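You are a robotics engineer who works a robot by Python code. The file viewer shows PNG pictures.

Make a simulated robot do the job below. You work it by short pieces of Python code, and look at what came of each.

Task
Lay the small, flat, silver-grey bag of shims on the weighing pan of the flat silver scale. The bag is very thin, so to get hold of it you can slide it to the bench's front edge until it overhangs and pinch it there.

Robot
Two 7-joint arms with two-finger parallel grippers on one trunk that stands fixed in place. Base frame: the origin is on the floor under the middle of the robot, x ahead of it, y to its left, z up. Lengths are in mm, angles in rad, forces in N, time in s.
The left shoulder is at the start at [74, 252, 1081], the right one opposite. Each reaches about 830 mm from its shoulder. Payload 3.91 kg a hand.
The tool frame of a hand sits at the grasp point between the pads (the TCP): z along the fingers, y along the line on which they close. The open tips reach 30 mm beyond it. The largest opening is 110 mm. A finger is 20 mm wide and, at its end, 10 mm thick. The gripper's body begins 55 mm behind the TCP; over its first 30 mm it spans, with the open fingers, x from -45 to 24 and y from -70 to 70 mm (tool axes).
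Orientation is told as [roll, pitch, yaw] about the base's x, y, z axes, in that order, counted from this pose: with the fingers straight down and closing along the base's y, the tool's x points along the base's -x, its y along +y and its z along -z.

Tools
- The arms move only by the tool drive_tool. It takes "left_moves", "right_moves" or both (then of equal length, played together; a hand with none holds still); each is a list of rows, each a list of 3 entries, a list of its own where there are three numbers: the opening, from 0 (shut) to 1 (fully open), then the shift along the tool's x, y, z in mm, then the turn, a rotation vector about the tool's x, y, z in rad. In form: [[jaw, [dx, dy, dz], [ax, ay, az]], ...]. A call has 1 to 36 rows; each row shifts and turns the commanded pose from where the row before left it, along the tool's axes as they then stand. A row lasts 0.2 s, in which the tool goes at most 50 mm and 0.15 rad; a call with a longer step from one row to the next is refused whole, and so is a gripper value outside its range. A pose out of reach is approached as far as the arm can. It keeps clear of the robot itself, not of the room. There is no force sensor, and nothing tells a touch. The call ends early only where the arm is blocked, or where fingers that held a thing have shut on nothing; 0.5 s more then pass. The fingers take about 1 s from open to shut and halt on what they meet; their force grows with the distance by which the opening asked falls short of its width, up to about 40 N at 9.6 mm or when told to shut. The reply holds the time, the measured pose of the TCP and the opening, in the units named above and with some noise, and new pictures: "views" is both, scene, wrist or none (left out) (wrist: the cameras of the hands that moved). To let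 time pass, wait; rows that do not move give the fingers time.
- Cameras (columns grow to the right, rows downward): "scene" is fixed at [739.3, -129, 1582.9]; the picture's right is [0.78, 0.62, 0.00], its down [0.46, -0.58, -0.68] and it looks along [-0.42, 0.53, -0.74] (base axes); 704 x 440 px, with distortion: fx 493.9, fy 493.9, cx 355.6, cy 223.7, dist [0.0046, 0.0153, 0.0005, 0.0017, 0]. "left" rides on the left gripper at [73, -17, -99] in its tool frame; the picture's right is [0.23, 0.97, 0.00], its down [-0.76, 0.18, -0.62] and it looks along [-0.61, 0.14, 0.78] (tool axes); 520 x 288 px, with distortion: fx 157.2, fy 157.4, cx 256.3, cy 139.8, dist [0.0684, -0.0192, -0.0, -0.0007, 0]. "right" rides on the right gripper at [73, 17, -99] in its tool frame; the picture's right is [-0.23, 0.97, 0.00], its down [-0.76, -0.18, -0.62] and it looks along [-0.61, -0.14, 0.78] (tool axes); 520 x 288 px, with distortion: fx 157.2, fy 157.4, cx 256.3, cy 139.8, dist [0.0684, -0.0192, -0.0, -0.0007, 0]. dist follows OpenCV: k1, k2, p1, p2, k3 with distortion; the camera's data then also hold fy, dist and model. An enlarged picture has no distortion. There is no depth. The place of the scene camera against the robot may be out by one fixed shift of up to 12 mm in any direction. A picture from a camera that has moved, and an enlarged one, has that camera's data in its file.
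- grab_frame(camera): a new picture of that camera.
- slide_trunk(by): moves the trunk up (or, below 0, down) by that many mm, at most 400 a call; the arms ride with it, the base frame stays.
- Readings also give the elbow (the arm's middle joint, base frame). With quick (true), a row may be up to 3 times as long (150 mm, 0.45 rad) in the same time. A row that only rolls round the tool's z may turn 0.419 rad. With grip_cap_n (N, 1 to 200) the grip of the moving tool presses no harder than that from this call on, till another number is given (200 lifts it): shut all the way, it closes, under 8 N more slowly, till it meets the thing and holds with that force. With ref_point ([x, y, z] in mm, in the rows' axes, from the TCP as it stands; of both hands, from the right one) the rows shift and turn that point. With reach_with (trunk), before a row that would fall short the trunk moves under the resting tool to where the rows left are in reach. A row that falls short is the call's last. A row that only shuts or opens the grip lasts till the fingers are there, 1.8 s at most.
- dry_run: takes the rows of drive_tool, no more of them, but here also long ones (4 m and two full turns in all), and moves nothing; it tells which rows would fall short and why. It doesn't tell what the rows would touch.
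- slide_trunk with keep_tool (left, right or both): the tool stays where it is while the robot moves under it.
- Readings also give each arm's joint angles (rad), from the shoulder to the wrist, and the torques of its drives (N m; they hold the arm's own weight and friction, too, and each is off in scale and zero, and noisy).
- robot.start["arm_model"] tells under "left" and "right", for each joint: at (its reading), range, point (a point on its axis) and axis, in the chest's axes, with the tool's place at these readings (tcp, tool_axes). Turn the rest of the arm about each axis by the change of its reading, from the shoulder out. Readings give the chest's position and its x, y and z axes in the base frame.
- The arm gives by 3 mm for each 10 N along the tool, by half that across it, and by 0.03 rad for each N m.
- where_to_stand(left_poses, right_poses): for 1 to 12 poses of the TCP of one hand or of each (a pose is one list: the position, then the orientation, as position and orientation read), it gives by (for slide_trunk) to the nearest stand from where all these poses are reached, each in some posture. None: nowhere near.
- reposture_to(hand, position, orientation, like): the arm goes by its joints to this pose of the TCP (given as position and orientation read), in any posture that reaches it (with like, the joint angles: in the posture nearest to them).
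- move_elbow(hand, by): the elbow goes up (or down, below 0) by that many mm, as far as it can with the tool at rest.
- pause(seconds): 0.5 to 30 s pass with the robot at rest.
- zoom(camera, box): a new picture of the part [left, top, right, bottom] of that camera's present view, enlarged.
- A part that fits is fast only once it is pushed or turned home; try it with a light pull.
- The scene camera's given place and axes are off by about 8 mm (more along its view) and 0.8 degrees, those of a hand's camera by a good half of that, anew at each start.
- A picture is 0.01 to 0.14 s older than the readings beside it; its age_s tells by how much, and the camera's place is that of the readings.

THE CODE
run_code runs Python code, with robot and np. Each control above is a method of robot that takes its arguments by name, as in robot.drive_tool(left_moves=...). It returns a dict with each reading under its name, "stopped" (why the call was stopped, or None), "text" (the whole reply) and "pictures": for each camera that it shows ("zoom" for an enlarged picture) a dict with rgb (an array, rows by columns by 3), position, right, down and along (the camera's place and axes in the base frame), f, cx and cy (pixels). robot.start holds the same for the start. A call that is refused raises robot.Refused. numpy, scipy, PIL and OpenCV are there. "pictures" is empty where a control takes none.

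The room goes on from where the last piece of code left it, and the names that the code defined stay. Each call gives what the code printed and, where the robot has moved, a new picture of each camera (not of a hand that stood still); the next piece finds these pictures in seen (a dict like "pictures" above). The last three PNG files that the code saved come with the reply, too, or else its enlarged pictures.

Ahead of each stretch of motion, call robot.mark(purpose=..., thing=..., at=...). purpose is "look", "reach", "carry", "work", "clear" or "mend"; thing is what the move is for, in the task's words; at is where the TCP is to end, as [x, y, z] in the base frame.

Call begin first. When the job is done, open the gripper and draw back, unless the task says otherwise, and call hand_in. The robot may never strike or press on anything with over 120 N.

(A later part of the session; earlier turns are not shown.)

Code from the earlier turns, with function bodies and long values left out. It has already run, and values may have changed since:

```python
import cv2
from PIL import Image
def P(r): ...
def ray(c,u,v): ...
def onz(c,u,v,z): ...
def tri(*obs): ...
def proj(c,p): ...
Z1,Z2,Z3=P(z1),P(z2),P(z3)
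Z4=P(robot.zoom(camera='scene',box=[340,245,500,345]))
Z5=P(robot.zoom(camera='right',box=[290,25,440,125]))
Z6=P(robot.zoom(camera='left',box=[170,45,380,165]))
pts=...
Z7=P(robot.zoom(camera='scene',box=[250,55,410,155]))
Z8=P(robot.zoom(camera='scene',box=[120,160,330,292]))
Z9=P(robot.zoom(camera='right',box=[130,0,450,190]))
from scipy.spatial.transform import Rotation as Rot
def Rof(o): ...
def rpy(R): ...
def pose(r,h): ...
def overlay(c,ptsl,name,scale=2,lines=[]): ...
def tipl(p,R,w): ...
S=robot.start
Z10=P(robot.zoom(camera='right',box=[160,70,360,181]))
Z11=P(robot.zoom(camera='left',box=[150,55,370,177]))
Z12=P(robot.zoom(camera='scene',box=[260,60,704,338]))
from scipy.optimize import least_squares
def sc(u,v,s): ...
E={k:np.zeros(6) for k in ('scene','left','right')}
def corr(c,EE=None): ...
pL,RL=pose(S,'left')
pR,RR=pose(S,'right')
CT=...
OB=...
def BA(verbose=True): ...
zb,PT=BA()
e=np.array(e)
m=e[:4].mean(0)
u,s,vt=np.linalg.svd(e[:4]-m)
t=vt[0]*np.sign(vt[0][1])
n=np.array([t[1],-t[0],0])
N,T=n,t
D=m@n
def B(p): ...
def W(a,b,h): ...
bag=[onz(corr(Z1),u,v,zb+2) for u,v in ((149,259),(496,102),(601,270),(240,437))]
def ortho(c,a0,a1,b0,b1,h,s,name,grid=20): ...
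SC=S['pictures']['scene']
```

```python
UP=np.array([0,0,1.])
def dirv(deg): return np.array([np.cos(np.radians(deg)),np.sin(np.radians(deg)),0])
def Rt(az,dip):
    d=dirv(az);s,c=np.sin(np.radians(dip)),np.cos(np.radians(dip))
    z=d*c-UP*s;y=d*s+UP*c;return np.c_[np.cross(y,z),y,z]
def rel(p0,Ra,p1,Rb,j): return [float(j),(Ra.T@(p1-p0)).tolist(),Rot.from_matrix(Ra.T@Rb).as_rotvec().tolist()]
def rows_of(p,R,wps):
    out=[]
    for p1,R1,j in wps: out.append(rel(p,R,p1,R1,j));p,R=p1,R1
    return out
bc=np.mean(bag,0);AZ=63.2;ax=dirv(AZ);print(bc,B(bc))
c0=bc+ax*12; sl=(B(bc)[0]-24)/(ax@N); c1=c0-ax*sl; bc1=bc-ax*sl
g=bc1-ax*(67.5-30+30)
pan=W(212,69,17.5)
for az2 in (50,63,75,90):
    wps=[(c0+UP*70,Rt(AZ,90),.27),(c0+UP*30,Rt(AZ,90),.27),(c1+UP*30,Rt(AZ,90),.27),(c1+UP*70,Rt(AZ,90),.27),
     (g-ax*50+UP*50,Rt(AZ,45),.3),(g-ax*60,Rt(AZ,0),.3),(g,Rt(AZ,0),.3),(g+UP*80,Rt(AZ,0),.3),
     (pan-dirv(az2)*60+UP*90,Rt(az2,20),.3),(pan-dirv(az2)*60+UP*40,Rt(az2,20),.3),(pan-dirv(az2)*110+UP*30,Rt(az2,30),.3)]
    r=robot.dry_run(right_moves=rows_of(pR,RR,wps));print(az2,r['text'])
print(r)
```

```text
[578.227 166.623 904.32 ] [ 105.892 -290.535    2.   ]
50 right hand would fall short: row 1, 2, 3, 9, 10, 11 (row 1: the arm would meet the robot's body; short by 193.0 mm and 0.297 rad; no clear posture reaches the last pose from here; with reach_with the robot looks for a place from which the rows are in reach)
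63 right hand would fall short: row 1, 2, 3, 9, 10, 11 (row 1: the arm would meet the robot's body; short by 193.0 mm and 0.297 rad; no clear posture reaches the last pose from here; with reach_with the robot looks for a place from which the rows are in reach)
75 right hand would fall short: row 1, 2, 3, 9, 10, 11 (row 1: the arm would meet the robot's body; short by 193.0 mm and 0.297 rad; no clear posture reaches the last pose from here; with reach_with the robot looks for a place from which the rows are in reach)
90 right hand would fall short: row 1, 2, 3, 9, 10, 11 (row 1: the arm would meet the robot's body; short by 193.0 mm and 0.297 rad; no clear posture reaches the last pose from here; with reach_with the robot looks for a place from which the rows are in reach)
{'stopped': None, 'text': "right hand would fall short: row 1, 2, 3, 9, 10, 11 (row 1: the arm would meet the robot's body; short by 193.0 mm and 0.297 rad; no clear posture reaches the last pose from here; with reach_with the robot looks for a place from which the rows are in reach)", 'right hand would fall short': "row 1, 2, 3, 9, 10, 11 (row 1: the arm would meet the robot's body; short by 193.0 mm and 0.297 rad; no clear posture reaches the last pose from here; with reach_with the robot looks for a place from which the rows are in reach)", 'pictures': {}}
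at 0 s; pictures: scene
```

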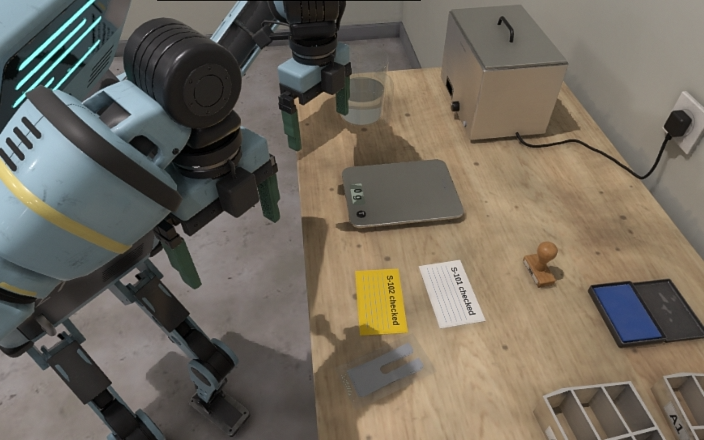

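```python
FL=np.diag([-1.,-1,1])
for fl in (np.eye(3),FL):
  for az2 in (0,20,45):
    wps=[(c0+UP*70,Rt(AZ,90),.27),(c0+UP*30,Rt(AZ,90),.27),(c1+UP*30,Rt(AZ,90),.27),(c1+UP*70,Rt(AZ,90),.27),
     (g-ax*50+UP*50,Rt(AZ,45),.3),(g-ax*60,Rt(AZ,0),.3),(g,Rt(AZ,0),.3),(g+UP*80,Rt(AZ,0),.3),
     (pan-dirv(az2)*60+UP*90,Rt(az2,20),.3),(pan-dirv(az2)*60+UP*40,Rt(az2,20),.3),(pan-dirv(az2)*110+UP*30,Rt(az2,30),.3)]
    wps=[(a,b@fl,c) for a,b,c in wps]
    r=robot.dry_run(left_moves=rows_of(pL,RL,wps));print(fl[0,0],az2,r['text'])
AM=S['arm_model'];CP=np.array(S['chest position']);CA=np.array(S['chest axes']).T
def fk(h,q,CP=CP,CA=CA):
    m=AM[h];R=np.eye(3);t=np.zeros(3);J=[]
    for i in range(7):
        p=np.array(m['point'][i]);J.append(CP+CA@(R@p+t))
        Ri=Rot.from_rotvec(np.array(m['axis'][i])*(q[i]-m['at'][i])).as_matrix()
        t=t+R@(p-Ri@p);R=R@Ri
    return CP+CA@(R@m['tcp']+t),CA@R@np.array(m['tool_axes']).T,np.array(J)
for h in ('left','right'): print(fk(h,S[h+'_joint angles']))
def PO(p,R): return list(map(float,p))+list(map(float,rpy(R)))
for az2 in (45,63,75,90):
    print(az2,robot.where_to_stand(right_poses=[PO(pan-dirv(az2)*60+UP*40,Rt(az2,20))])['text'])
```

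```text
1.0 0 left hand would fall short: row 1, 2, 3, 4, 5, 6, 7, 8, 9, 10, 11 (row 1: joint 2 at its end (1 is at the shoulder); short by 14.0 mm and 0.017 rad; the last pose is in reach with the trunk moved by 50.0 mm; with reach_with the robot looks for a place from which the rows are in reach)
1.0 20 left hand would fall short: row 1, 2, 3, 4, 5, 6, 7, 8, 9, 10, 11 (row 1: joint 2 at its end (1 is at the shoulder); short by 14.0 mm and 0.017 rad; the last pose is in reach with the trunk moved by 150.0 mm; with reach_with the robot looks for a place from which the rows are in reach)
1.0 45 left hand would fall short: row 1, 2, 3, 4, 5, 6, 7, 8, 9, 10, 11 (row 1: joint 2 at its end (1 is at the shoulder); short by 14.0 mm and 0.017 rad; the last pose is in reach with the trunk moved by 150.0 mm; with reach_with the robot looks for a place from which the rows are in reach)
-1.0 0 left hand would fall short: row 1, 2, 3, 4, 5, 6, 7, 8, 9, 10, 11 (row 1: joint 2, 7 at its end (1 is at the shoulder); short by 67.0 mm and 0.489 rad; the last pose is in reach with the trunk moved by 50.0 mm; with reach_with the robot looks for a place from which the rows are in reach)
-1.0 20 left hand would fall short: row 1, 2, 3, 4, 5, 6, 7, 8, 9, 10, 11 (row 1: joint 2, 7 at its end (1 is at the shoulder); short by 67.0 mm and 0.489 rad; the last pose is in reach with the trunk moved by 150.0 mm; with reach_with the robot looks for a place from which the rows are in reach)
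-1.0 45 left hand would fall short: row 1, 2, 3, 4, 5, 6, 7, 8, 9, 10, 11 (row 1: joint 2, 7 at its end (1 is at the shoulder); short by 67.0 mm and 0.489 rad; the last pose is in reach with the trunk moved by 150.0 mm; with reach_with the robot looks for a place from which the rows are in reach)
(array([ 299.307,  362.54 , 1128.436]), array([[-1.   , -0.001,  0.   ],
       [-0.001,  1.   , -0.001],
       [-0.   , -0.001, -1.   ]]), array([[  73.73 ,  181.9  , 1081.178],
       [  73.73 ,  251.9  , 1081.178],
       [  64.906,  342.635, 1121.819],
       [  68.711,  549.423, 1233.238],
       [ 150.744,  502.624, 1273.874],
       [ 299.28 ,  362.643, 1318.47 ],
       [ 299.264,  362.613, 1263.472]]))
(array([ 424.984,   71.671, 1193.01 ]), array([[-1.   , -0.003,  0.001],
       [-0.003,  1.   , -0.001],
       [-0.001, -0.001, -1.   ]]), array([[  73.73 , -182.1  , 1081.178],
       [  73.73 , -252.1  , 1081.178],
       [ 161.884, -243.483, 1127.195],
       [ 360.758, -195.517, 1242.618],
       [ 399.725, -115.558, 1294.135],
       [ 424.749,   71.888, 1383.01 ],
       [ 424.839,   71.825, 1327.96 ]]))
45 by: None
63 by: None
75 by: None
90 by: None
at 0 s; pictures: scene
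```

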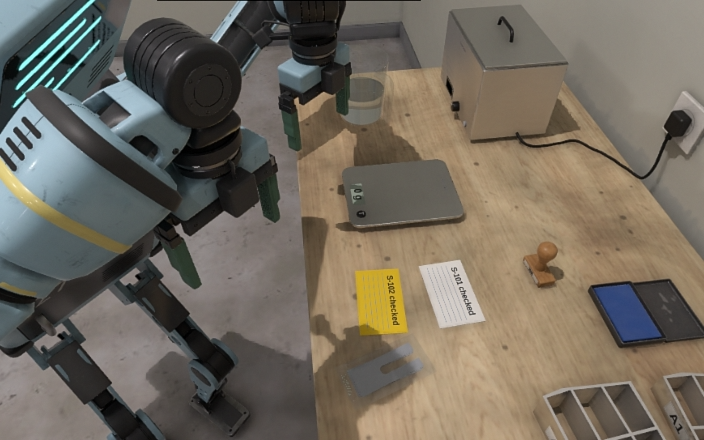

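```python
import time
t0=time.time()
def wts(h,L):
    r=robot.where_to_stand(**{h+'_poses':[PO(*x) for x in L]}); return r['by']
for h,azs in (('left',(-30,-15,0,15,30,45,63)),('right',(15,30,45,63,80,100))):
    for f,fl in enumerate((np.eye(3),FL)):
        print('pinch',h,f,[(az,wts(h,[(W(-35,-300,2),Rt(az,0)@fl)])) for az in azs])
for h,azs in (('left',(-45,-30,-15,0,15,30,45,63)),('right',(45,63,80,100,115,135))):
    for f,fl in enumerate((np.eye(3),FL)):
        print('place',h,f,[(az,wts(h,[(pan-dirv(az)*65+UP*40,Rt(az,25)@fl)])) for az in azs])
print(time.time()-t0)
```

```text
pinch left 0 [(-30, 0.0), (-15, 0.0), (0, 0.0), (15, 0.0), (30, 0.0), (45, 0.0), (63, None)]
pinch left 1 [(-30, 0.0), (-15, 0.0), (0, -100.0), (15, None), (30, -200.0), (45, 0.0), (63, None)]
pinch right 0 [(15, -100.0), (30, 0.0), (45, 0.0), (63, 0.0), (80, 0.0), (100, 0.0)]
pinch right 1 [(15, 0.0), (30, 0.0), (45, 0.0), (63, 0.0), (80, 0.0), (100, 0.0)]
place left 0 [(-45, 0.0), (-30, 0.0), (-15, 0.0), (0, 0.0), (15, 100.0), (30, -300.0), (45, -300.0), (63, 100.0)]
place left 1 [(-45, 0.0), (-30, 0.0), (-15, 0.0), (0, 0.0), (15, 100.0), (30, -300.0), (45, -300.0), (63, 100.0)]
place right 0 [(45, None), (63, None), (80, None), (100, None), (115, None), (135, None)]
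place right 1 [(45, None), (63, None), (80, None), (100, None), (115, None), (135, None)]
7.428981781005859
at 0 s; pictures: scene
```

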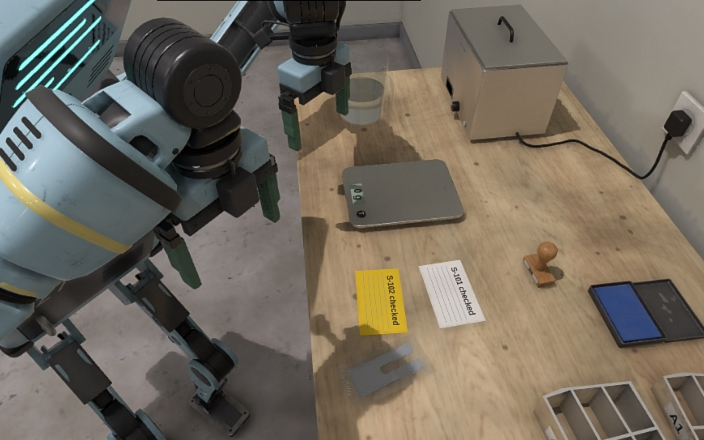

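```python
Z13=P(robot.zoom(camera='scene',box=[270,10,460,130]));Z13['id']='scene'
Z14=P(robot.zoom(camera='left',box=[330,0,520,106]));Z14['id']='left'
def iks(h,p,R,n=60,seed=0,CP=CP,CA=CA):
    rg=np.array(AM[h]['range']);rs=np.random.RandomState(seed);out=[]
    for k in range(n):
        q0=rg[:,0]+rs.rand(7)*(rg[:,1]-rg[:,0])
        def f(q):
            a,b,_=fk(h,q,CP,CA);return np.r_[(a-p)/200,Rot.from_matrix(b@R.T).as_rotvec()]
        s=least_squares(f,q0,bounds=(rg[:,0],rg[:,1]),max_nfev=40)
        if s.cost<1e-6: out.append(s.x)
    return out
def show(h,Q,CP=CP,CA=CA):
    rg=np.array(AM[h]['range'])
    for q in sorted(Q,key=lambda q:(q[5]>0,fk(h,q,CP,CA)[2][3][2])):
        J=fk(h,q,CP,CA)[2];print('  ',np.round(q,2),'marg %.2f'%min((q-rg[:,0]).min(),(rg[:,1]-q).min()),'elb',np.round(J[3]),np.round(B(J[3])))
for az in (0,20,45):
    print('pinch',az);show('left',iks('left',W(-35,-300,2),Rt(az,0),20))
for az in (-20,0):
    print('place',az);show('left',iks('left',pan-dirv(az)*65+UP*40,Rt(az,25),20))
```

```text
pinch 0
   [ 0.57  0.04 -0.74  2.21 -0.97 -0.96 -0.8 ] marg 0.30 elb [104. 246. 748.] [-173.  101. -154.]
   [ 0.6   0.07 -0.77  2.21 -0.97 -0.99 -0.77] marg 0.30 elb [113. 256. 749.] [-161.  101. -153.]
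   [ 0.75  0.21 -0.92  2.21 -0.95 -1.18 -0.63] marg 0.30 elb [161. 299. 762.] [ -96.   98. -140.]
   [ 0.35 -0.24 -0.55  2.21 -0.92 -0.65 -1.11] marg 0.16 elb [ 39. 158. 762.] [-282.   84. -140.]
   [ 0.34 -0.26 -0.54  2.21 -0.91 -0.62 -1.14] marg 0.14 elb [ 35. 151. 765.] [-290.   82. -137.]
   [ 0.34 -0.27 -0.54  2.21 -0.9  -0.62 -1.15] marg 0.13 elb [ 34. 149. 766.] [-292.   81. -136.]
   [ 0.33 -0.27 -0.54  2.21 -0.9  -0.62 -1.15] marg 0.13 elb [ 33. 148. 766.] [-293.   81. -136.]
   [ 0.81  0.26 -0.97  2.21 -0.93 -1.24 -0.58] marg 0.30 elb [178. 312. 769.] [ -75.   95. -133.]
   [ 0.91  0.31 -1.06  2.21 -0.9  -1.33 -0.5 ] marg 0.30 elb [203. 329. 783.] [ -45.   89. -119.]
   [ 0.26 -0.39 -0.48  2.21 -0.81 -0.5  -1.33] marg 0.01 elb [ 16. 112. 783.] [-331.   68. -119.]
   [ 0.93  0.32 -1.09  2.21 -0.89 -1.35 -0.48] marg 0.30 elb [210. 333. 787.] [ -37.   87. -115.]
   [ 1.75  0.4  -1.87  2.21  2.65  1.89 -3.  ] marg 0.00 elb [368. 355. 960.] [90. -8. 58.]
pinch 20
   [ 0.58 -0.16 -0.78  2.03 -1.38 -1.17 -0.65] marg 0.24 elb [107. 179. 757.] [-219.   51. -146.]
   [ 0.76 -0.   -0.93  2.03 -1.26 -1.42 -0.59] marg 0.40 elb [162. 227. 760.] [-146.   46. -142.]
   [ 0.77  0.01 -0.95  2.03 -1.25 -1.44 -0.58] marg 0.41 elb [167. 231. 761.] [-140.   45. -141.]
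   [ 0.5  -0.24 -0.72  2.03 -1.44 -1.05 -0.68] marg 0.16 elb [ 84. 154. 762.] [-253.   50. -141.]
   [ 0.41 -0.35 -0.65  2.03 -1.51 -0.9  -0.69] marg 0.05 elb [ 57. 121. 774.] [-295.   46. -128.]
   [ 0.38 -0.39 -0.62  2.03 -1.54 -0.85 -0.7 ] marg 0.01 elb [ 48. 110. 780.] [-309.   44. -122.]
   [ 1.31  0.23 -1.43  2.03  2.29  1.98  2.86] marg 0.03 elb [307. 299. 847.] [  7.  -6. -55.]
pinch 45
   [ 0.79 -0.27 -0.84  1.72 -1.6  -1.65 -0.51] marg 0.14 elb [170. 143. 780.] [-200.  -19. -122.]
   [ 0.67 -0.38 -0.73  1.72 -1.74 -1.48 -0.5 ] marg 0.02 elb [134. 111. 784.] [-248.  -17. -118.]
   [ 0.66 -0.39 -0.72  1.72 -1.75 -1.46 -0.49] marg 0.01 elb [131. 107. 786.] [-253.  -17. -117.]
   [ 1.04 -0.09 -1.08  1.72 -1.34 -1.97 -0.48] marg 0.03 elb [243. 195. 799.] [-111.  -33. -104.]
   [ 0.72 -0.33 -0.77  1.72  1.46  1.55  2.64] marg 0.07 elb [149. 124. 782.] [-228.  -17. -121.]
   [ 0.65 -0.39 -0.71  1.72  1.39  1.46  2.65] marg 0.01 elb [130. 106. 786.] [-254.  -17. -117.]
place -20
   [ 0.52  0.45  1.21  2.2   1.45 -1.81 -2.12] marg 0.20 elb [ 78. 421. 793.] [ -68.  242. -110.]
   [ 0.42  0.48  1.2   2.2  -1.64  1.71  1.04] marg 0.30 elb [ 50. 431. 800.] [ -82.  270. -103.]
   [ 0.16  0.57  1.19  2.2  -1.53  1.45  1.04] marg 0.31 elb [-14. 454. 830.] [-110.  332.  -72.]
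   [-0.67  0.8   1.32  2.2  -1.11  0.75  0.84] marg 0.31 elb [-122.  510.  999.] [-147.  447.   97.]
   [-1.06  0.85  1.44  2.2  -0.76  0.51  0.56] marg 0.10 elb [-124.  521. 1083.] [-141.  457.  180.]
   [-1.11  0.85  1.46  2.2  -0.69  0.49  0.5 ] marg 0.04 elb [-123.  522. 1094.] [-139.  456.  191.]
   [ 2.69  0.36  1.88  2.2   1.75  1.94 -1.26] marg 0.07 elb [ 331.  397. 1237.] [ 94.  47. 335.]
   [ 2.71  0.37  1.89  2.2   1.74  1.92 -1.26] marg 0.09 elb [ 328.  399. 1241.] [ 92.  51. 339.]
   [ 1.17  2.32 -1.37  2.2   0.78  0.52 -0.83] marg 0.25 elb [ -42.  516. 1250.] [-86. 395. 348.]
   [ 1.1   2.33 -1.35  2.2   0.86  0.56 -0.9 ] marg 0.24 elb [ -30.  514. 1261.] [-79. 385. 359.]
   [ 1.06  2.33 -1.34  2.2   0.9   0.58 -0.93] marg 0.23 elb [ -24.  513. 1266.] [-76. 380. 363.]
   [ 2.97  0.45  1.93  2.2   1.62  1.65 -1.29] marg 0.00 elb [ 270.  423. 1291.] [ 69. 108. 388.]
place 0
   [ 0.55  0.27  1.2   2.49  1.12 -1.77 -1.91] marg 0.02 elb [ 89. 369. 769.] [ -98.  199. -134.]
   [ 0.39  0.34  1.17  2.49  1.17 -1.61 -1.84] marg 0.02 elb [ 40. 388. 778.] [-119.  247. -124.]
   [ 1.42  2.35 -1.47  2.49 -0.89 -0.24  0.95] marg 0.02 elb [ -88.  509. 1221.] [-124.  422.  318.]
   [ 0.06  0.47  1.15  2.49 -1.9   1.27  1.43] marg 0.02 elb [-48. 428. 825.] [-153.  337.  -78.]
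   [ 2.6   0.2   1.9   2.49  2.11  1.96 -1.12] marg 0.02 elb [ 361.  347. 1223.] [ 79.  -9. 321.]
   [ 2.97  0.34  1.97  2.49  1.97  1.6  -1.3 ] marg 0.00 elb [ 283.  388. 1303.] [ 54.  75. 401.]
at 0 s; pictures: 085_zoom.png, 086_zoom.png
```

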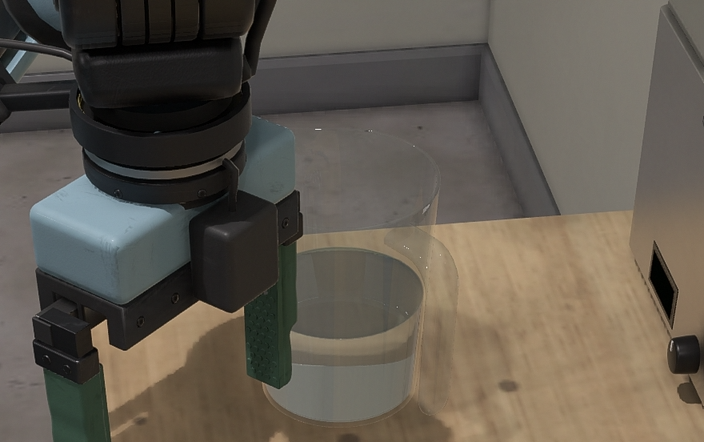

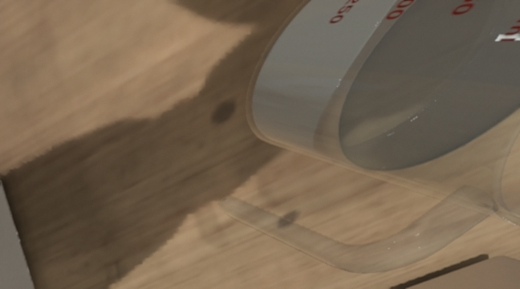

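```python
jb=[B(onz(corr(Z13),u,v,zb)) for u,v in ((262,385),(340,428),(418,385))];print(jb)
sh=np.array([73.7,252,1081.2])
res={}
for lim in (0,50,100,150,200):
    P_=[]
    for ang in (20,0,-15):
      for lat in (35,):
        d=np.array([np.sin(np.radians(ang+15)),np.tan(np.radians(lat)),np.cos(np.radians(ang+15))]);d/=np.linalg.norm(d)
        x=np.cross([0,1,0],d);x/=np.linalg.norm(x);R=np.c_[x,np.cross(d,x),d]
        lo,hi=760,1060
        for k in range(8):
            mid=(lo+hi)/2;b=wts('left',[(sh+d*mid,R)])
            if b is not None and 0<=b<=lim: lo=mid
            else: hi=mid
        P_.append((d,lo))
    res[lim]=P_;print(lim,[round(l) for d,l in P_])
for lim in res:
    s=least_squares(lambda x:[np.linalg.norm(d*l-[x[0],0,x[1]]-d*190)-(l0-190) for (d,l),(_,l0) in zip(res[lim],res[0])],[0,0]);print(lim,s.x,s.fun)
```

```text
[array([110.963, 364.895,   0.   ]), array([154.519, 311.936,   0.   ]), array([210.803, 350.966,   0.   ])]
0 [760, 760, 760]
50 [760, 760, 760]
100 [853, 874, 883]
150 [853, 874, 883]
200 [853, 874, 883]
0 [0. 0.] [0. 0. 0.]
50 [0. 0.] [0. 0. 0.]
100 [ -3.507 157.609] [ 0.878 -1.88   1.152]
150 [ -3.507 157.609] [ 0.878 -1.88   1.152]
200 [ -3.507 157.609] [ 0.878 -1.88   1.152]
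at 0 s; pictures: scene
```

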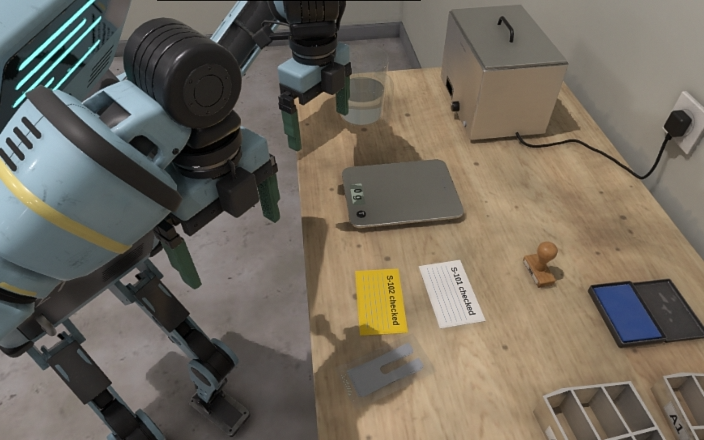

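```python
res={}
for lim in (0,100):
    P_=[]
    for ang in (45,30,15,0):
        d=np.array([np.sin(np.radians(ang)),np.tan(np.radians(35)),np.cos(np.radians(ang))]);d/=np.linalg.norm(d)
        x=np.cross([0,1,0],d);x/=np.linalg.norm(x);R=np.c_[x,np.cross(d,x),d]
        lo,hi=660,1060
        for k in range(9):
            mid=(lo+hi)/2;b=wts('left',[(sh+d*mid,R)])
            if b is not None and -101<=b<=lim and b!=-100: lo=mid
            else: hi=mid
        P_.append((d,lo))
    res[lim]=P_;print(lim,[round(l) for d,l in P_])
s=least_squares(lambda x:[np.linalg.norm(d*l-[x[0],0,x[1]]-d*190)-(l0-190) for (d,l),(_,l0) in zip(res[100],res[0])],[0,0]);print(s.x,s.fun)
```

```text
0 [709, 709, 709, 709]
100 [840, 858, 874, 883]
[ 37.993 226.23 ] [ 5.999 -5.336 -4.78   5.829]
at 0 s; pictures: scene
```

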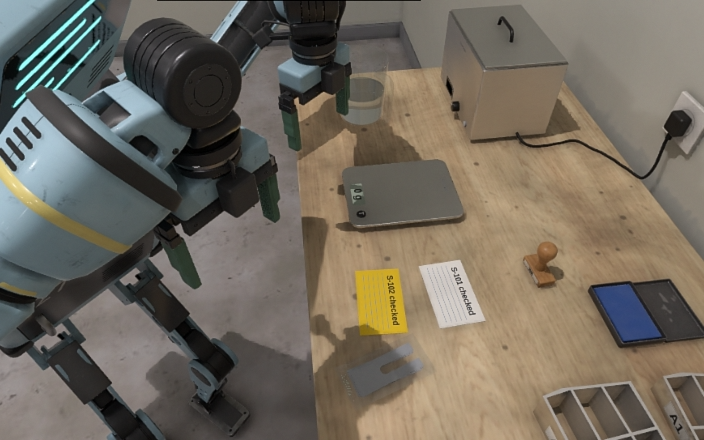

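```python
for dz in (100,105,110):
    s=least_squares(lambda x:[np.linalg.norm(d*l-[x[0],0,dz]-d*190)-x[1] for (d,l) in res[100]],[0,630]);print(dz,s.x,s.fun)
J=fk('left',S['left_joint angles'])[2];print(np.linalg.norm(J[3]-J[1]),np.linalg.norm(J[5]-J[3]))
def chest(dz,dx,bow):
    A=Rot.from_euler('y',bow).as_matrix();return np.array([73.7+dx,0,1081.2+dz])-A[:,0]*20,A
C2=chest(165,-20,0.3)
for az in (20,45):
    print('pinch',az);show('left',iks('left',W(-35,-300,2),Rt(az,0),20,0,*C2),*C2)
for az in (0,20,45):
    print('place',az);show('left',iks('left',pan-dirv(az)*65+UP*40,Rt(az,25),20,0,*C2),*C2)
for az,dip in ((63,90),(20,90),(40,60)):
    print('slide',az,dip);R=Rt(az,dip);show('left',iks('left',c0-R[:,2]*30,R,20,0,*C2),*C2)
```

```text
100 [-26.242 614.262] [-0.039 -0.236  0.547 -0.272]
105 [-23.76  610.191] [ 0.168 -0.415  0.348 -0.101]
110 [-21.278 606.145] [ 0.378 -0.597  0.146  0.072]
334.16684076807417 308.72822423041106
pinch 20
   [ 0.29 -0.1  -0.71  1.56 -1.62 -1.06 -0.06] marg 0.30 elb [ 74. 198. 917.] [-229.   88.   15.]
   [ 0.41  0.01 -0.88  1.56 -1.46 -1.23 -0.06] marg 0.41 elb [108. 231. 917.] [-181.   87.   15.]
   [ 0.43  0.03 -0.92  1.56 -1.43 -1.27 -0.05] marg 0.43 elb [117. 238. 918.] [-170.   86.   16.]
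   [ 1.07  0.19 -1.74  1.56 -0.73 -1.89  0.27] marg 0.12 elb [ 281.  287. 1004.] [-20.   4. 101.]
pinch 45
   [ 0.49 -0.27 -0.75  1.23 -1.63 -1.57  0.02] marg 0.13 elb [135. 144. 941.] [-224.    6.   38.]
   [ 0.49 -0.27 -0.75  1.23 -1.63 -1.57  0.02] marg 0.13 elb [135. 144. 941.] [-224.    6.   38.]
   [ 0.43 -0.34 -0.63  1.23 -1.77 -1.47  0.03] marg 0.06 elb [118. 125. 944.] [-250.    5.   42.]
   [ 0.39 -0.39 -0.55  1.23 -1.86 -1.41  0.05] marg 0.01 elb [107. 111. 948.] [-267.    2.   46.]
   [ 0.75 -0.09 -1.18  1.23 -1.16 -1.9   0.08] marg 0.10 elb [208. 195. 955.] [-136.   -9.   53.]
   [ 0.78 -0.08 -1.22  1.23 -1.12 -1.93  0.09] marg 0.08 elb [215. 198. 958.] [-130.  -12.   56.]
   [ 0.85 -0.06 -1.33  1.23  2.16  2.   -3.  ] marg 0.00 elb [234. 204. 969.] [-111.  -21.   67.]
   [ 0.86 -0.06 -1.34  1.23  2.16  2.01 -3.  ] marg 0.00 elb [234. 204. 969.] [-111.  -21.   67.]
place 0
   [ 0.03 -0.01  1.    2.23  1.06 -1.24 -2.35] marg 0.29 elb [-18. 276. 921.] [-239.  208.   18.]
   [ 0.71 -0.23  1.51  2.23  0.74 -1.85 -2.82] marg 0.16 elb [187. 204. 944.] [-145.   12.   41.]
   [-0.77  0.75  0.65  2.23  0.68 -0.26 -1.3 ] marg 0.29 elb [-137.  493. 1115.] [-170.  446.  213.]
   [-0.8   0.78  0.65  2.23  0.6  -0.24 -1.2 ] marg 0.29 elb [-135.  498. 1122.] [-165.  448.  220.]
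   [-0.85  0.83  0.65  2.23  0.35 -0.21 -0.91] marg 0.29 elb [-130.  509. 1139.] [-153.  453.  236.]
   [-0.9   0.87  0.65  2.23  0.13 -0.19 -0.67] marg 0.26 elb [-126.  517. 1150.] [-145.  455.  248.]
   [ 1.82  2.01 -2.33  2.23 -0.96 -0.38  0.61] marg 0.24 elb [ -70.  562. 1232.] [-74. 447. 330.]
   [ 1.02  1.86 -1.76  2.23 -1.12 -0.67  0.95] marg 0.29 elb [   6.  579. 1293.] [ -8. 406. 391.]
   [ 0.77  1.85 -1.56  2.23 -1.12 -0.74  1.  ] marg 0.29 elb [  25.  580. 1304.] [  6. 393. 401.]
   [ 0.14  1.91 -1.07  2.23 -1.12 -0.93  1.12] marg 0.29 elb [  82.  575. 1328.] [ 43. 349. 425.]
   [-0.15  0.13  0.87  2.23 -2.03  1.02  0.91] marg 0.29 elb [-72. 319. 944.] [-247.  277.   42.]
   [-0.99  0.94  0.67  2.23  2.8   0.2   2.99] marg 0.01 elb [-114.  532. 1174.] [-126.  457.  272.]
   [ 1.89  0.29  2.36  2.23  2.57  2.   -1.16] marg 0.00 elb [ 367.  366. 1230.] [ 97.  -1. 328.]
   [ 2.95  1.15  2.3   2.23  2.04  1.07 -1.93] marg 0.02 elb [ 126.  565. 1339.] [ 67. 310. 437.]
place 20
   [ 0.03 -0.22  0.85  2.4   0.58 -1.03 -2.07] marg 0.12 elb [-14. 202. 923.] [-288.  153.   20.]
   [-0.16 -0.01  0.68  2.4   0.49 -0.88 -1.75] marg 0.12 elb [-75. 267. 938.] [-285.  242.   36.]
   [-0.18  0.    0.67  2.4   0.48 -0.87 -1.73] marg 0.12 elb [-78. 272. 940.] [-284.  247.   37.]
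   [-0.29  0.16  0.59  2.4   0.36 -0.78 -1.47] marg 0.12 elb [-107.  322.  962.] [-270.  304.   60.]
   [-0.37  0.28  0.53  2.4   0.26 -0.74 -1.26] marg 0.12 elb [-122.  359.  983.] [-254.  340.   81.]
   [-0.42  0.37  0.5   2.4   0.17 -0.71 -1.1 ] marg 0.12 elb [-128.  386. 1000.] [-239.  364.   98.]
   [-0.48  0.47  0.47  2.4   0.07 -0.7  -0.92] marg 0.12 elb [-132.  414. 1020.] [-222.  386.  118.]
   [-0.48  0.48  0.47  2.4   0.06 -0.7  -0.9 ] marg 0.12 elb [-132.  417. 1023.] [-220.  388.  120.]
   [-0.56  0.62  0.43  2.4  -0.09 -0.7  -0.64] marg 0.12 elb [-129.  455. 1054.] [-191.  414.  152.]
   [ 1.58 -0.27  2.24  2.4   0.22 -1.82  2.74] marg 0.12 elb [ 362.  186. 1134.] [ -33. -123.  232.]
   [ 0.63  1.71 -1.38  2.4  -0.61 -1.15  0.66] marg 0.12 elb [  53.  586. 1266.] [ 30. 377. 364.]
   [ 0.47  1.72 -1.23  2.4  -0.61 -1.17  0.69] marg 0.12 elb [  60.  585. 1270.] [ 35. 372. 367.]
   [ 0.29 -0.39  1.07  2.4  -2.53  1.21  0.78] marg 0.01 elb [ 64. 150. 928.] [-270.   61.   26.]
   [-0.69  0.82  0.4   2.4   2.85  0.75  2.86] marg 0.01 elb [-112.  504. 1103.] [-144.  436.  201.]
   [ 2.96  1.32  2.47  2.4   2.53  1.26 -2.31] marg 0.01 elb [ 104.  579. 1291.] [ 62. 337. 389.]
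place 45
   [-0.06 -0.11  0.36  2.42 -0.43 -1.   -1.12] marg 0.09 elb [-36. 226. 925.] [-287.  185.   23.]
   [ 0.02 -0.29  0.47  2.42 -0.35 -0.92 -1.36] marg 0.09 elb [ -9. 171. 928.] [-307.  127.   26.]
   [ 0.02 -0.29  0.47  2.42 -0.35 -0.92 -1.36] marg 0.09 elb [ -9. 170. 928.] [-307.  126.   26.]
   [ 0.08 -0.39  0.54  2.42 -0.3  -0.88 -1.5 ] marg 0.01 elb [ 11. 141. 934.] [-314.   92.   32.]
   [-0.2   0.77 -0.05  2.42 -0.47 -1.45 -0.22] marg 0.09 elb [ -35.  482. 1021.] [-105.  366.  119.]
   [ 0.    1.22 -0.45  2.42 -0.34 -1.65  0.24] marg 0.09 elb [  42.  560. 1117.] [  4. 366. 214.]
slide 63 90
   [ 1.05  0.   -0.24  1.28  0.18 -2.01 -0.21] marg 0.00 elb [ 301.  246. 1021.] [-34. -38. 119.]
   [ 1.07  0.08 -0.36  1.28  0.33 -1.98 -0.12] marg 0.02 elb [ 305.  268. 1027.] [-15. -26. 124.]
   [ 1.06 -0.39  0.33  1.28 -0.54 -1.93 -0.66] marg 0.02 elb [ 290.  136. 1040.] [-120. -109.  138.]
   [ 1.15  0.23 -0.62  1.28  0.64 -1.9   0.06] marg 0.11 elb [ 317.  312. 1049.] [ 24.  -2. 147.]
   [ 1.44  0.44 -1.21  1.28  1.15 -1.61  0.29] marg 0.40 elb [ 342.  370. 1125.] [ 82.  20. 223.]
   [ 1.67  0.48 -1.62  1.28  1.44 -1.39  0.35] marg 0.62 elb [ 357.  378. 1183.] [ 98.  16. 281.]
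   [ 1.22  0.32 -0.79  1.29 -2.34  1.82 -3.  ] marg 0.01 elb [ 324.  335. 1068.] [ 45.   8. 166.]
slide 20 90
   [ 1.03 -0.24  0.1   1.28 -0.27 -2.   -1.25] marg 0.01 elb [ 292.  177. 1024.] [-90. -81. 122.]
   [ 1.07 -0.4   0.34  1.28 -0.56 -1.92 -1.43] marg 0.00 elb [ 290.  133. 1042.] [-122. -111.  139.]
   [ 1.4   0.43 -1.15  1.28  1.1  -1.64 -0.48] marg 0.36 elb [ 339.  366. 1116.] [ 78.  19. 213.]
   [ 1.48  0.46 -1.28  1.28  1.21 -1.57 -0.44] marg 0.44 elb [ 345.  373. 1135.] [ 86.  20. 233.]
   [ 1.5   0.46 -1.32  1.28  1.23 -1.55 -0.44] marg 0.45 elb [ 346.  374. 1140.] [ 88.  20. 238.]
   [ 1.71  0.47 -1.68  1.28  1.48 -1.36 -0.4 ] marg 0.65 elb [ 359.  378. 1192.] [ 99.  14. 290.]
   [ 1.04 -0.33  0.24  1.28  2.71  1.96  1.79] marg 0.05 elb [ 290.  151. 1032.] [-109.  -98.  130.]
   [ 1.44  0.45 -1.22  1.28 -1.98  1.6   2.68] marg 0.32 elb [ 342.  370. 1126.] [ 83.  20. 224.]
   [ 1.87  0.44 -1.96  1.28 -1.46  1.2   2.74] marg 0.26 elb [ 367.  368. 1233.] [ 99.   2. 331.]
slide 40 60
   [ 0.74 -0.38 -0.04  1.58 -0.7  -1.63 -0.93] marg 0.02 elb [214. 128. 980.] [-179.  -60.   78.]
   [ 0.74 -0.39 -0.03  1.58 -0.72 -1.63 -0.94] marg 0.01 elb [213. 124. 981.] [-183.  -62.   79.]
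   [ 0.74 -0.4  -0.02  1.58 -0.72 -1.62 -0.94] marg 0.00 elb [212. 123. 982.] [-184.  -63.   80.]
   [ 1.02  0.25 -0.8   1.58  0.15 -1.85 -0.21] marg 0.16 elb [ 286.  314. 1014.] [  3.  21. 112.]
   [ 1.13  0.34 -0.98  1.58  0.32 -1.81 -0.06] marg 0.20 elb [ 303.  339. 1042.] [ 33.  26. 139.]
   [ 0.75 -0.33 -0.1   1.58  2.49  1.67  2.26] marg 0.08 elb [217. 143. 976.] [-167.  -52.   73.]
at 0 s; pictures: none, as the robot has not moved
```

```python
robot.mark(purpose='reach',thing='bag of shims',at=[float(x) for x in c0+UP*30])
r=robot.slide_trunk(by=150,keep_tool='left');print(r['text'])
```

```text
clock: 2.9
left_position: [299.2, 363.0, 1126.7]
left_orientation: [-0.001, 0.001, 0.002]
left_grip_width: 109.9
left_joint angles: [0.077, 1.96, 0.222, 2.323, 1.913, -1.368, 0.789]
left_joint torques: [8.37, 11.9, 9.86, -4.08, -0.13, -0.06, 0.08]
left_elbow: [66.4, 557.2, 1369.0]
right_position: [426.4, 72.2, 1341.3]
right_orientation: [0.003, 0.005, 0.003]
right_grip_width: 110.0
right_joint angles: [2.231, -0.14, -1.258, 0.96, -1.307, 2.012, -1.911]
right_joint torques: [18.78, 3.88, 6.15, -1.47, 0.05, -0.04, 0.03]
right_elbow: [308.7, -179.0, 1392.9]
trunk travel left (down, up): [-495.0, 19.0]
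chest position: [1.0, -0.3, 1247.4]
chest axes: [[0.9787, 0.0, -0.2051], [0.0, 1.0, 0.0], [0.2051, 0.0, 0.9787]]
at 3 s; pictures: scene, right
```

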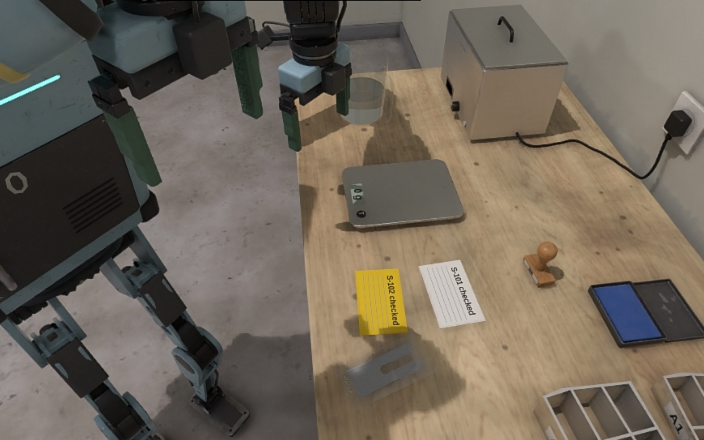

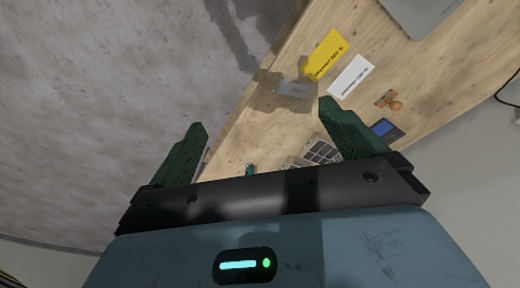

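```python
S1=r
def Zm(cam,box):
    Z=P(robot.zoom(camera=cam,box=[int(x) for x in box]));Z['id']=cam;return Z
Z15=Zm('scene',[80,60,290,192]);Z16=Zm('right',[255,20,400,100])
overlay(corr(Z15),[],'a.png',2,tipl(*pose(S1,'right'),110))
overlay(corr(Z16),list(PT.values()),'b.png',3)
pL1,RL1=pose(S1,'left')
def plan(azp,bp,sdip,azpl,az0=None):
    az0=az0 or AZ
    bc1=W(24,bp,2);a1=dirv(azp);c1=bc1+a1*12;g=bc1-a1*67.5
    Ra=Rt(az0,sdip);Rb=Rt(az0+azp-AZ,sdip)
    return [(c0-Ra[:,2]*30+UP*40,Ra,.27),(c0-Ra[:,2]*30,Ra,.27),(c1-Rb[:,2]*30,Rb,.27),(c1-Rb[:,2]*30+UP*30,Rb,.27),
     (g-a1*30+UP*50,Rt(azp,45),.3),(g-a1*60,Rt(azp,0),.3),(g,Rt(azp,0),.3),(g+UP*80,Rt(azp,0),.3),
     (pan-dirv(azpl)*60+UP*90,Rt(azpl,20),.3),(pan-dirv(azpl)*60+UP*40,Rt(azpl,20),.3),(pan-dirv(azpl)*110+UP*30,Rt(azpl,30),.3)]
for a in ((45,-300,90,45),(35,-300,90,45),(30,-290,90,35),(35,-300,75,40),(20,-290,90,30)):
    print(a,robot.dry_run(left_moves=rows_of(pL1,RL1,plan(*a)))['text'])
```

```text
(45, -300, 90, 45) left hand would fall short: row 1, 2, 3, 4, 5, 6, 7, 8, 9 (row 1: joint 1, 2 at its end (1 is at the shoulder); short by 75.0 mm and 0.087 rad; another posture of the arm reaches the last pose; with reach_with the robot looks for a place from which the rows are in reach)
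(35, -300, 90, 45) left hand would fall short: row 1, 2, 3, 4, 5, 6, 7, 8, 9 (row 1: joint 1, 2 at its end (1 is at the shoulder); short by 75.0 mm and 0.087 rad; another posture of the arm reaches the last pose; with reach_with the robot looks for a place from which the rows are in reach)
(30, -290, 90, 35) left hand would fall short: row 1, 2, 3, 4, 5, 6, 7, 8, 9 (row 1: joint 1, 2 at its end (1 is at the shoulder); short by 75.0 mm and 0.087 rad; another posture of the arm reaches the last pose; with reach_with the robot looks for a place from which the rows are in reach)
(35, -300, 75, 40) left hand would fall short: row 1, 2, 3, 4, 5, 6, 7, 8, 9 (row 1: joint 1, 2 at its end (1 is at the shoulder); short by 93.0 mm and 0.14 rad; another posture of the arm reaches the last pose; with reach_with the robot looks for a place from which the rows are in reach)
(20, -290, 90, 30) left hand would fall short: row 1, 2, 3, 4, 5, 6, 7, 8, 9 (row 1: joint 1, 2 at its end (1 is at the shoulder); short by 75.0 mm and 0.087 rad; another posture of the arm reaches the last pose; with reach_with the robot looks for a place from which the rows are in reach)
at 3 s; pictures: scene, a.png, b.png
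```

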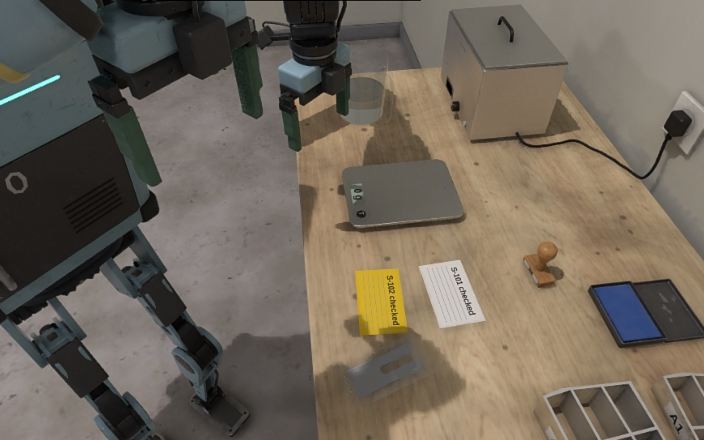

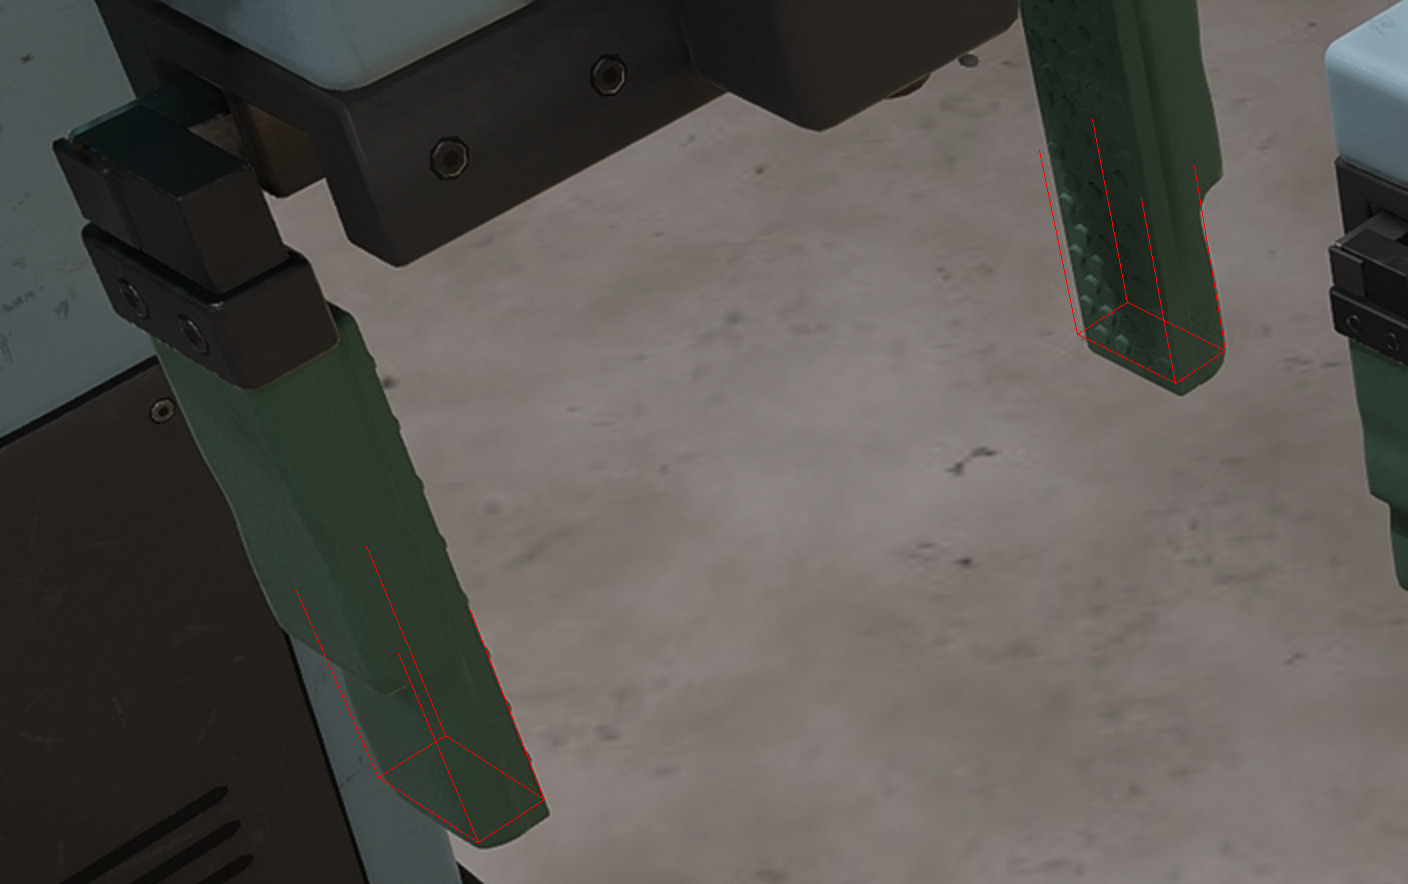

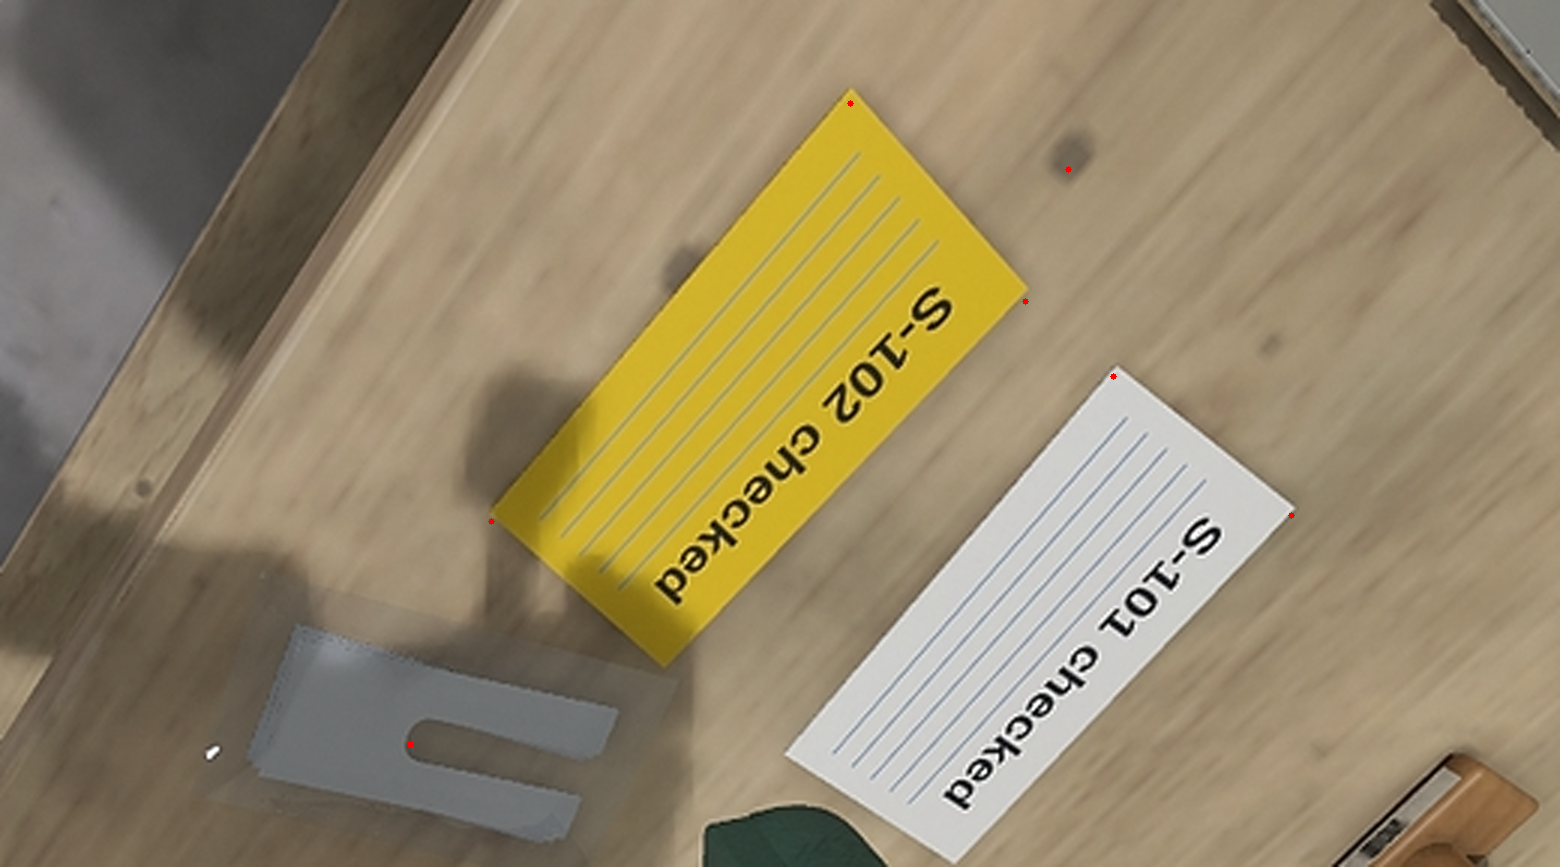

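```python
def CH(r): return np.array(r['chest position']),np.array(r['chest axes']).T
C1=CH(S1)
def ik_near(h,p,R,q0,C,w=0.003):
    rg=np.array(AM[h]['range'])
    def f(q):
        a,b,_=fk(h,q,*C);return np.r_[(a-p)/200,Rot.from_matrix(b@R.T).as_rotvec(),w*(q-q0)]
    s=least_squares(f,np.clip(q0,rg[:,0]+.06,rg[:,1]-.06),bounds=(rg[:,0]+.05,rg[:,1]-.05));return s.x,np.linalg.norm(s.fun[:6])
pA=c0+UP*95;RA=Rt(AZ,90)
qA,e=ik_near('left',pA,RA,np.array([1.3,.4,-1.1,1.1,1.0,-1.6,.3]),C1);print(qA,e)
q0=np.array(S1['left_joint angles'])
for s in np.linspace(0,1,9):
    p,R,J=fk('left',q0+(qA-q0)*s,*C1);print(np.round(p),np.round(B(p)),np.round(R[:,2],2),'elb',np.round(B(J[3])),'wr',np.round(J[5]))
for a in ((45,-300,90,45),(30,-290,90,35)):
    q=qA
    for p,R,j in plan(*a):
        q,e=ik_near('left',p,R,q,C1);J=fk('left',q,*C1)[2];print(np.round(q,2),round(e,3),np.round(J[3]),np.round(B(J[3])))
    print(wts('left',[(p,R) for p,R,j in plan(*a)]),[wts('left',[(p,R)]) for p,R,j in plan(*a)])
```

```text
[ 1.424  0.355 -1.064  1.146  1.107 -1.757  0.193] 2.2421589243658504e-06
[ 300.  362. 1129.] [ 48.  44. 226.] [-0. -0. -1.] elb [ 20. 347. 469.] wr [ 301.  363. 1319.]
[ 334.  409. 1119.] [105.  54. 216.] [ 0.09 -0.1  -0.99] elb [ 21. 375. 406.] wr [ 317.  428. 1307.]
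[ 364.  440. 1090.] [148.  54. 188.] [ 0.14 -0.18 -0.97] elb [ 28. 378. 340.] wr [ 338.  475. 1275.]
[ 397.  446. 1049.] [175.  35. 147.] [ 0.14 -0.26 -0.95] elb [ 39. 354. 279.] wr [ 370.  495. 1231.]
[ 436.  423. 1008.] [186.  -9. 106.] [ 0.11 -0.31 -0.94] elb [ 53. 306. 231.] wr [ 415.  482. 1187.]
[478. 375. 978.] [182. -73.  76.] [ 0.06 -0.33 -0.94] elb [ 65. 241. 202.] wr [ 468.  437. 1157.]
[519. 311. 965.] [ 166. -147.   63.] [-0.   -0.29 -0.96] elb [ 72. 166. 195.] wr [ 520.  365. 1147.]
[555. 242. 972.] [ 143. -221.   70.] [-0.03 -0.18 -0.98] elb [ 69.  87. 210.] wr [ 561.  275. 1159.]
[584. 177. 999.] [ 117. -287.   97.] [-0. -0. -1.] elb [ 53.  12. 243.] wr [ 584.  177. 1189.]
[ 1.39  0.35 -1.08  1.13  1.09 -1.71  0.18] 0.0 [ 324.  341. 1135.] [ 49.  13. 233.]
[ 1.34  0.34 -1.1   1.08  1.06 -1.64  0.16] 0.0 [ 319.  336. 1119.] [ 42.  13. 217.]
[ 1.31  0.31 -1.16  1.29  1.07 -1.67  0.08] 0.0 [ 316.  327. 1107.] [ 34.   8. 205.]
[ 1.35  0.32 -1.14  1.33  1.1  -1.73  0.1 ] 0.0 [ 321.  330. 1119.] [ 39.   7. 217.]
[ 1.52  0.05 -1.75  1.6   0.75 -1.96  0.75] 0.0 [ 342.  239. 1152.] [-10. -72. 250.]
[ 1.57 -0.35 -2.45  1.29  0.81 -1.96  1.07] 0.233 [ 315.  119. 1158.] [-114. -138.  255.]
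[ 1.53 -0.35 -2.52  1.13  0.8  -1.96  1.02] 0.078 [ 312.  121. 1146.] [-115. -135.  244.]
[ 1.84 -0.35 -2.51  1.44  1.01 -1.96  1.11] 0.082 [ 328.  121. 1239.] [-104. -146.  337.]
[ 1.97  1.3  -2.52  2.43 -0.05 -1.78  0.66] 0.0 [ 129.  568. 1239.] [ 71. 311. 337.]
[ 1.8   1.19 -2.52  2.32 -0.08 -1.79  0.81] 0.0 [ 161.  554. 1222.] [ 85. 278. 320.]
[ 1.78  1.18 -2.49  2.45  0.04 -1.8   0.83] 0.0 [ 163.  553. 1219.] [ 85. 276. 317.]
None [-100.0, -200.0, -400.0, 0.0, -100.0, -100.0, -100.0, -100.0, 0.0, 0.0, 0.0]
[ 1.39  0.35 -1.08  1.13  1.09 -1.71  0.18] 0.0 [ 324.  341. 1135.] [ 49.  13. 233.]
[ 1.34  0.34 -1.1   1.08  1.06 -1.64  0.16] 0.0 [ 319.  336. 1119.] [ 42.  13. 217.]
[ 1.32  0.34 -1.19  1.33  1.1  -1.66 -0.16] 0.0 [ 315.  336. 1110.] [ 39.  15. 208.]
[ 1.36  0.35 -1.17  1.36  1.13 -1.72 -0.14] 0.0 [ 320.  339. 1122.] [ 44.  14. 220.]
[ 1.4   0.23 -1.68  1.89  0.51 -1.96  0.53] 0.0 [ 327.  300. 1120.] [ 23. -19. 218.]
[ 0.73  0.08 -1.49  1.52 -1.01 -1.96  0.09] 0.0 [189. 250. 955.] [-111.   43.   52.]
[ 0.78  0.14 -1.43  1.47 -0.94 -1.84  0.13] 0.0 [206. 269. 966.] [-85.  45.  64.]
[ 0.87  0.18 -1.39  1.71 -0.92 -1.93 -0.08] 0.0 [229. 281. 984.] [-60.  38.  81.]
[ 0.85  1.55 -1.39  2.46 -0.27 -1.51  0.43] 0.0 [  47.  584. 1217.] [ 25. 380. 315.]
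[ 0.79  1.45 -1.45  2.34 -0.38 -1.51  0.5 ] 0.0 [  61.  579. 1188.] [ 31. 366. 286.]
[ 0.79  1.47 -1.5   2.46 -0.27 -1.53  0.49] 0.022 [  57.  580. 1192.] [ 29. 370. 290.]
0.0 [-100.0, -200.0, -400.0, 0.0, 0.0, 0.0, 0.0, 0.0, 0.0, 0.0, 0.0]
at 3 s; pictures: scene
```

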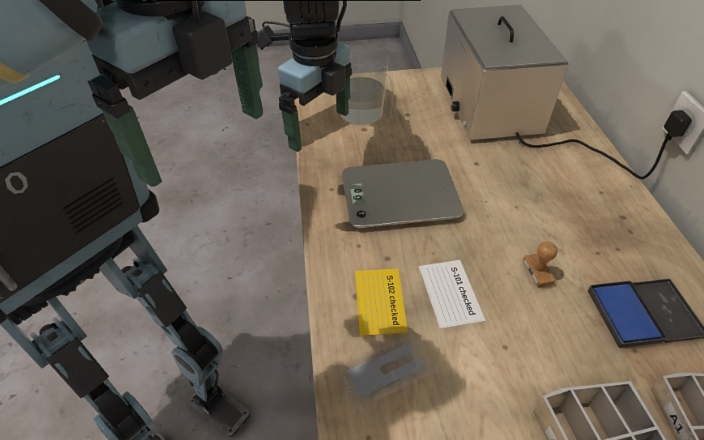

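```python
def lowest(p,R,w):
    P_=[p+R@[x,y,30] for x in (-10,10) for y in (-w/2-10,w/2+10)]+[p+R@[x,y,-55] for x in (-45,24) for y in (-70,70)]
    return min(P_,key=lambda a:a[2])
for h in (130,150,170):
    pA=c0+UP*h
    qA,e=ik_near('left',pA,RA,np.array([1.3,.4,-1.1,1.1,1.0,-1.6,.3]),C1);print(h,qA,e)
    print([np.round(B(lowest(*fk('left',q0+(qA-q0)*s,*C1)[:2],110))).tolist() for s in np.linspace(0,1,11)])
```

```text
130 [ 1.474  0.357 -1.046  1.161  1.133 -1.817  0.205] 2.5630835121212066e-06
[[100.0, 83.0, 196.0], [127.0, 105.0, 186.0], [161.0, 108.0, 164.0], [186.0, 99.0, 134.0], [202.0, 75.0, 100.0], [211.0, 35.0, 69.0], [212.0, -18.0, 48.0], [208.0, -78.0, 39.0], [199.0, -140.0, 44.0], [188.0, -201.0, 65.0], [52.0, -298.0, 102.0]]
150 [ 1.504  0.355 -1.036  1.163  1.147 -1.851  0.21 ] 2.834415496279088e-06
[[100.0, 83.0, 196.0], [127.0, 105.0, 187.0], [161.0, 108.0, 167.0], [186.0, 99.0, 137.0], [202.0, 74.0, 105.0], [211.0, 34.0, 77.0], [213.0, -19.0, 57.0], [209.0, -79.0, 51.0], [201.0, -142.0, 59.0], [189.0, -202.0, 83.0], [52.0, -298.0, 122.0]]
170 [ 1.535  0.351 -1.026  1.16   1.161 -1.883  0.213] 3.1518858576188995e-06
[[100.0, 83.0, 196.0], [127.0, 105.0, 188.0], [161.0, 108.0, 169.0], [186.0, 99.0, 141.0], [203.0, 74.0, 111.0], [212.0, 33.0, 84.0], [214.0, -20.0, 67.0], [210.0, -81.0, 63.0], [202.0, -144.0, 74.0], [190.0, -203.0, 100.0], [52.0, -298.0, 142.0]]
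at 3 s; pictures: none, as the robot has not moved
```

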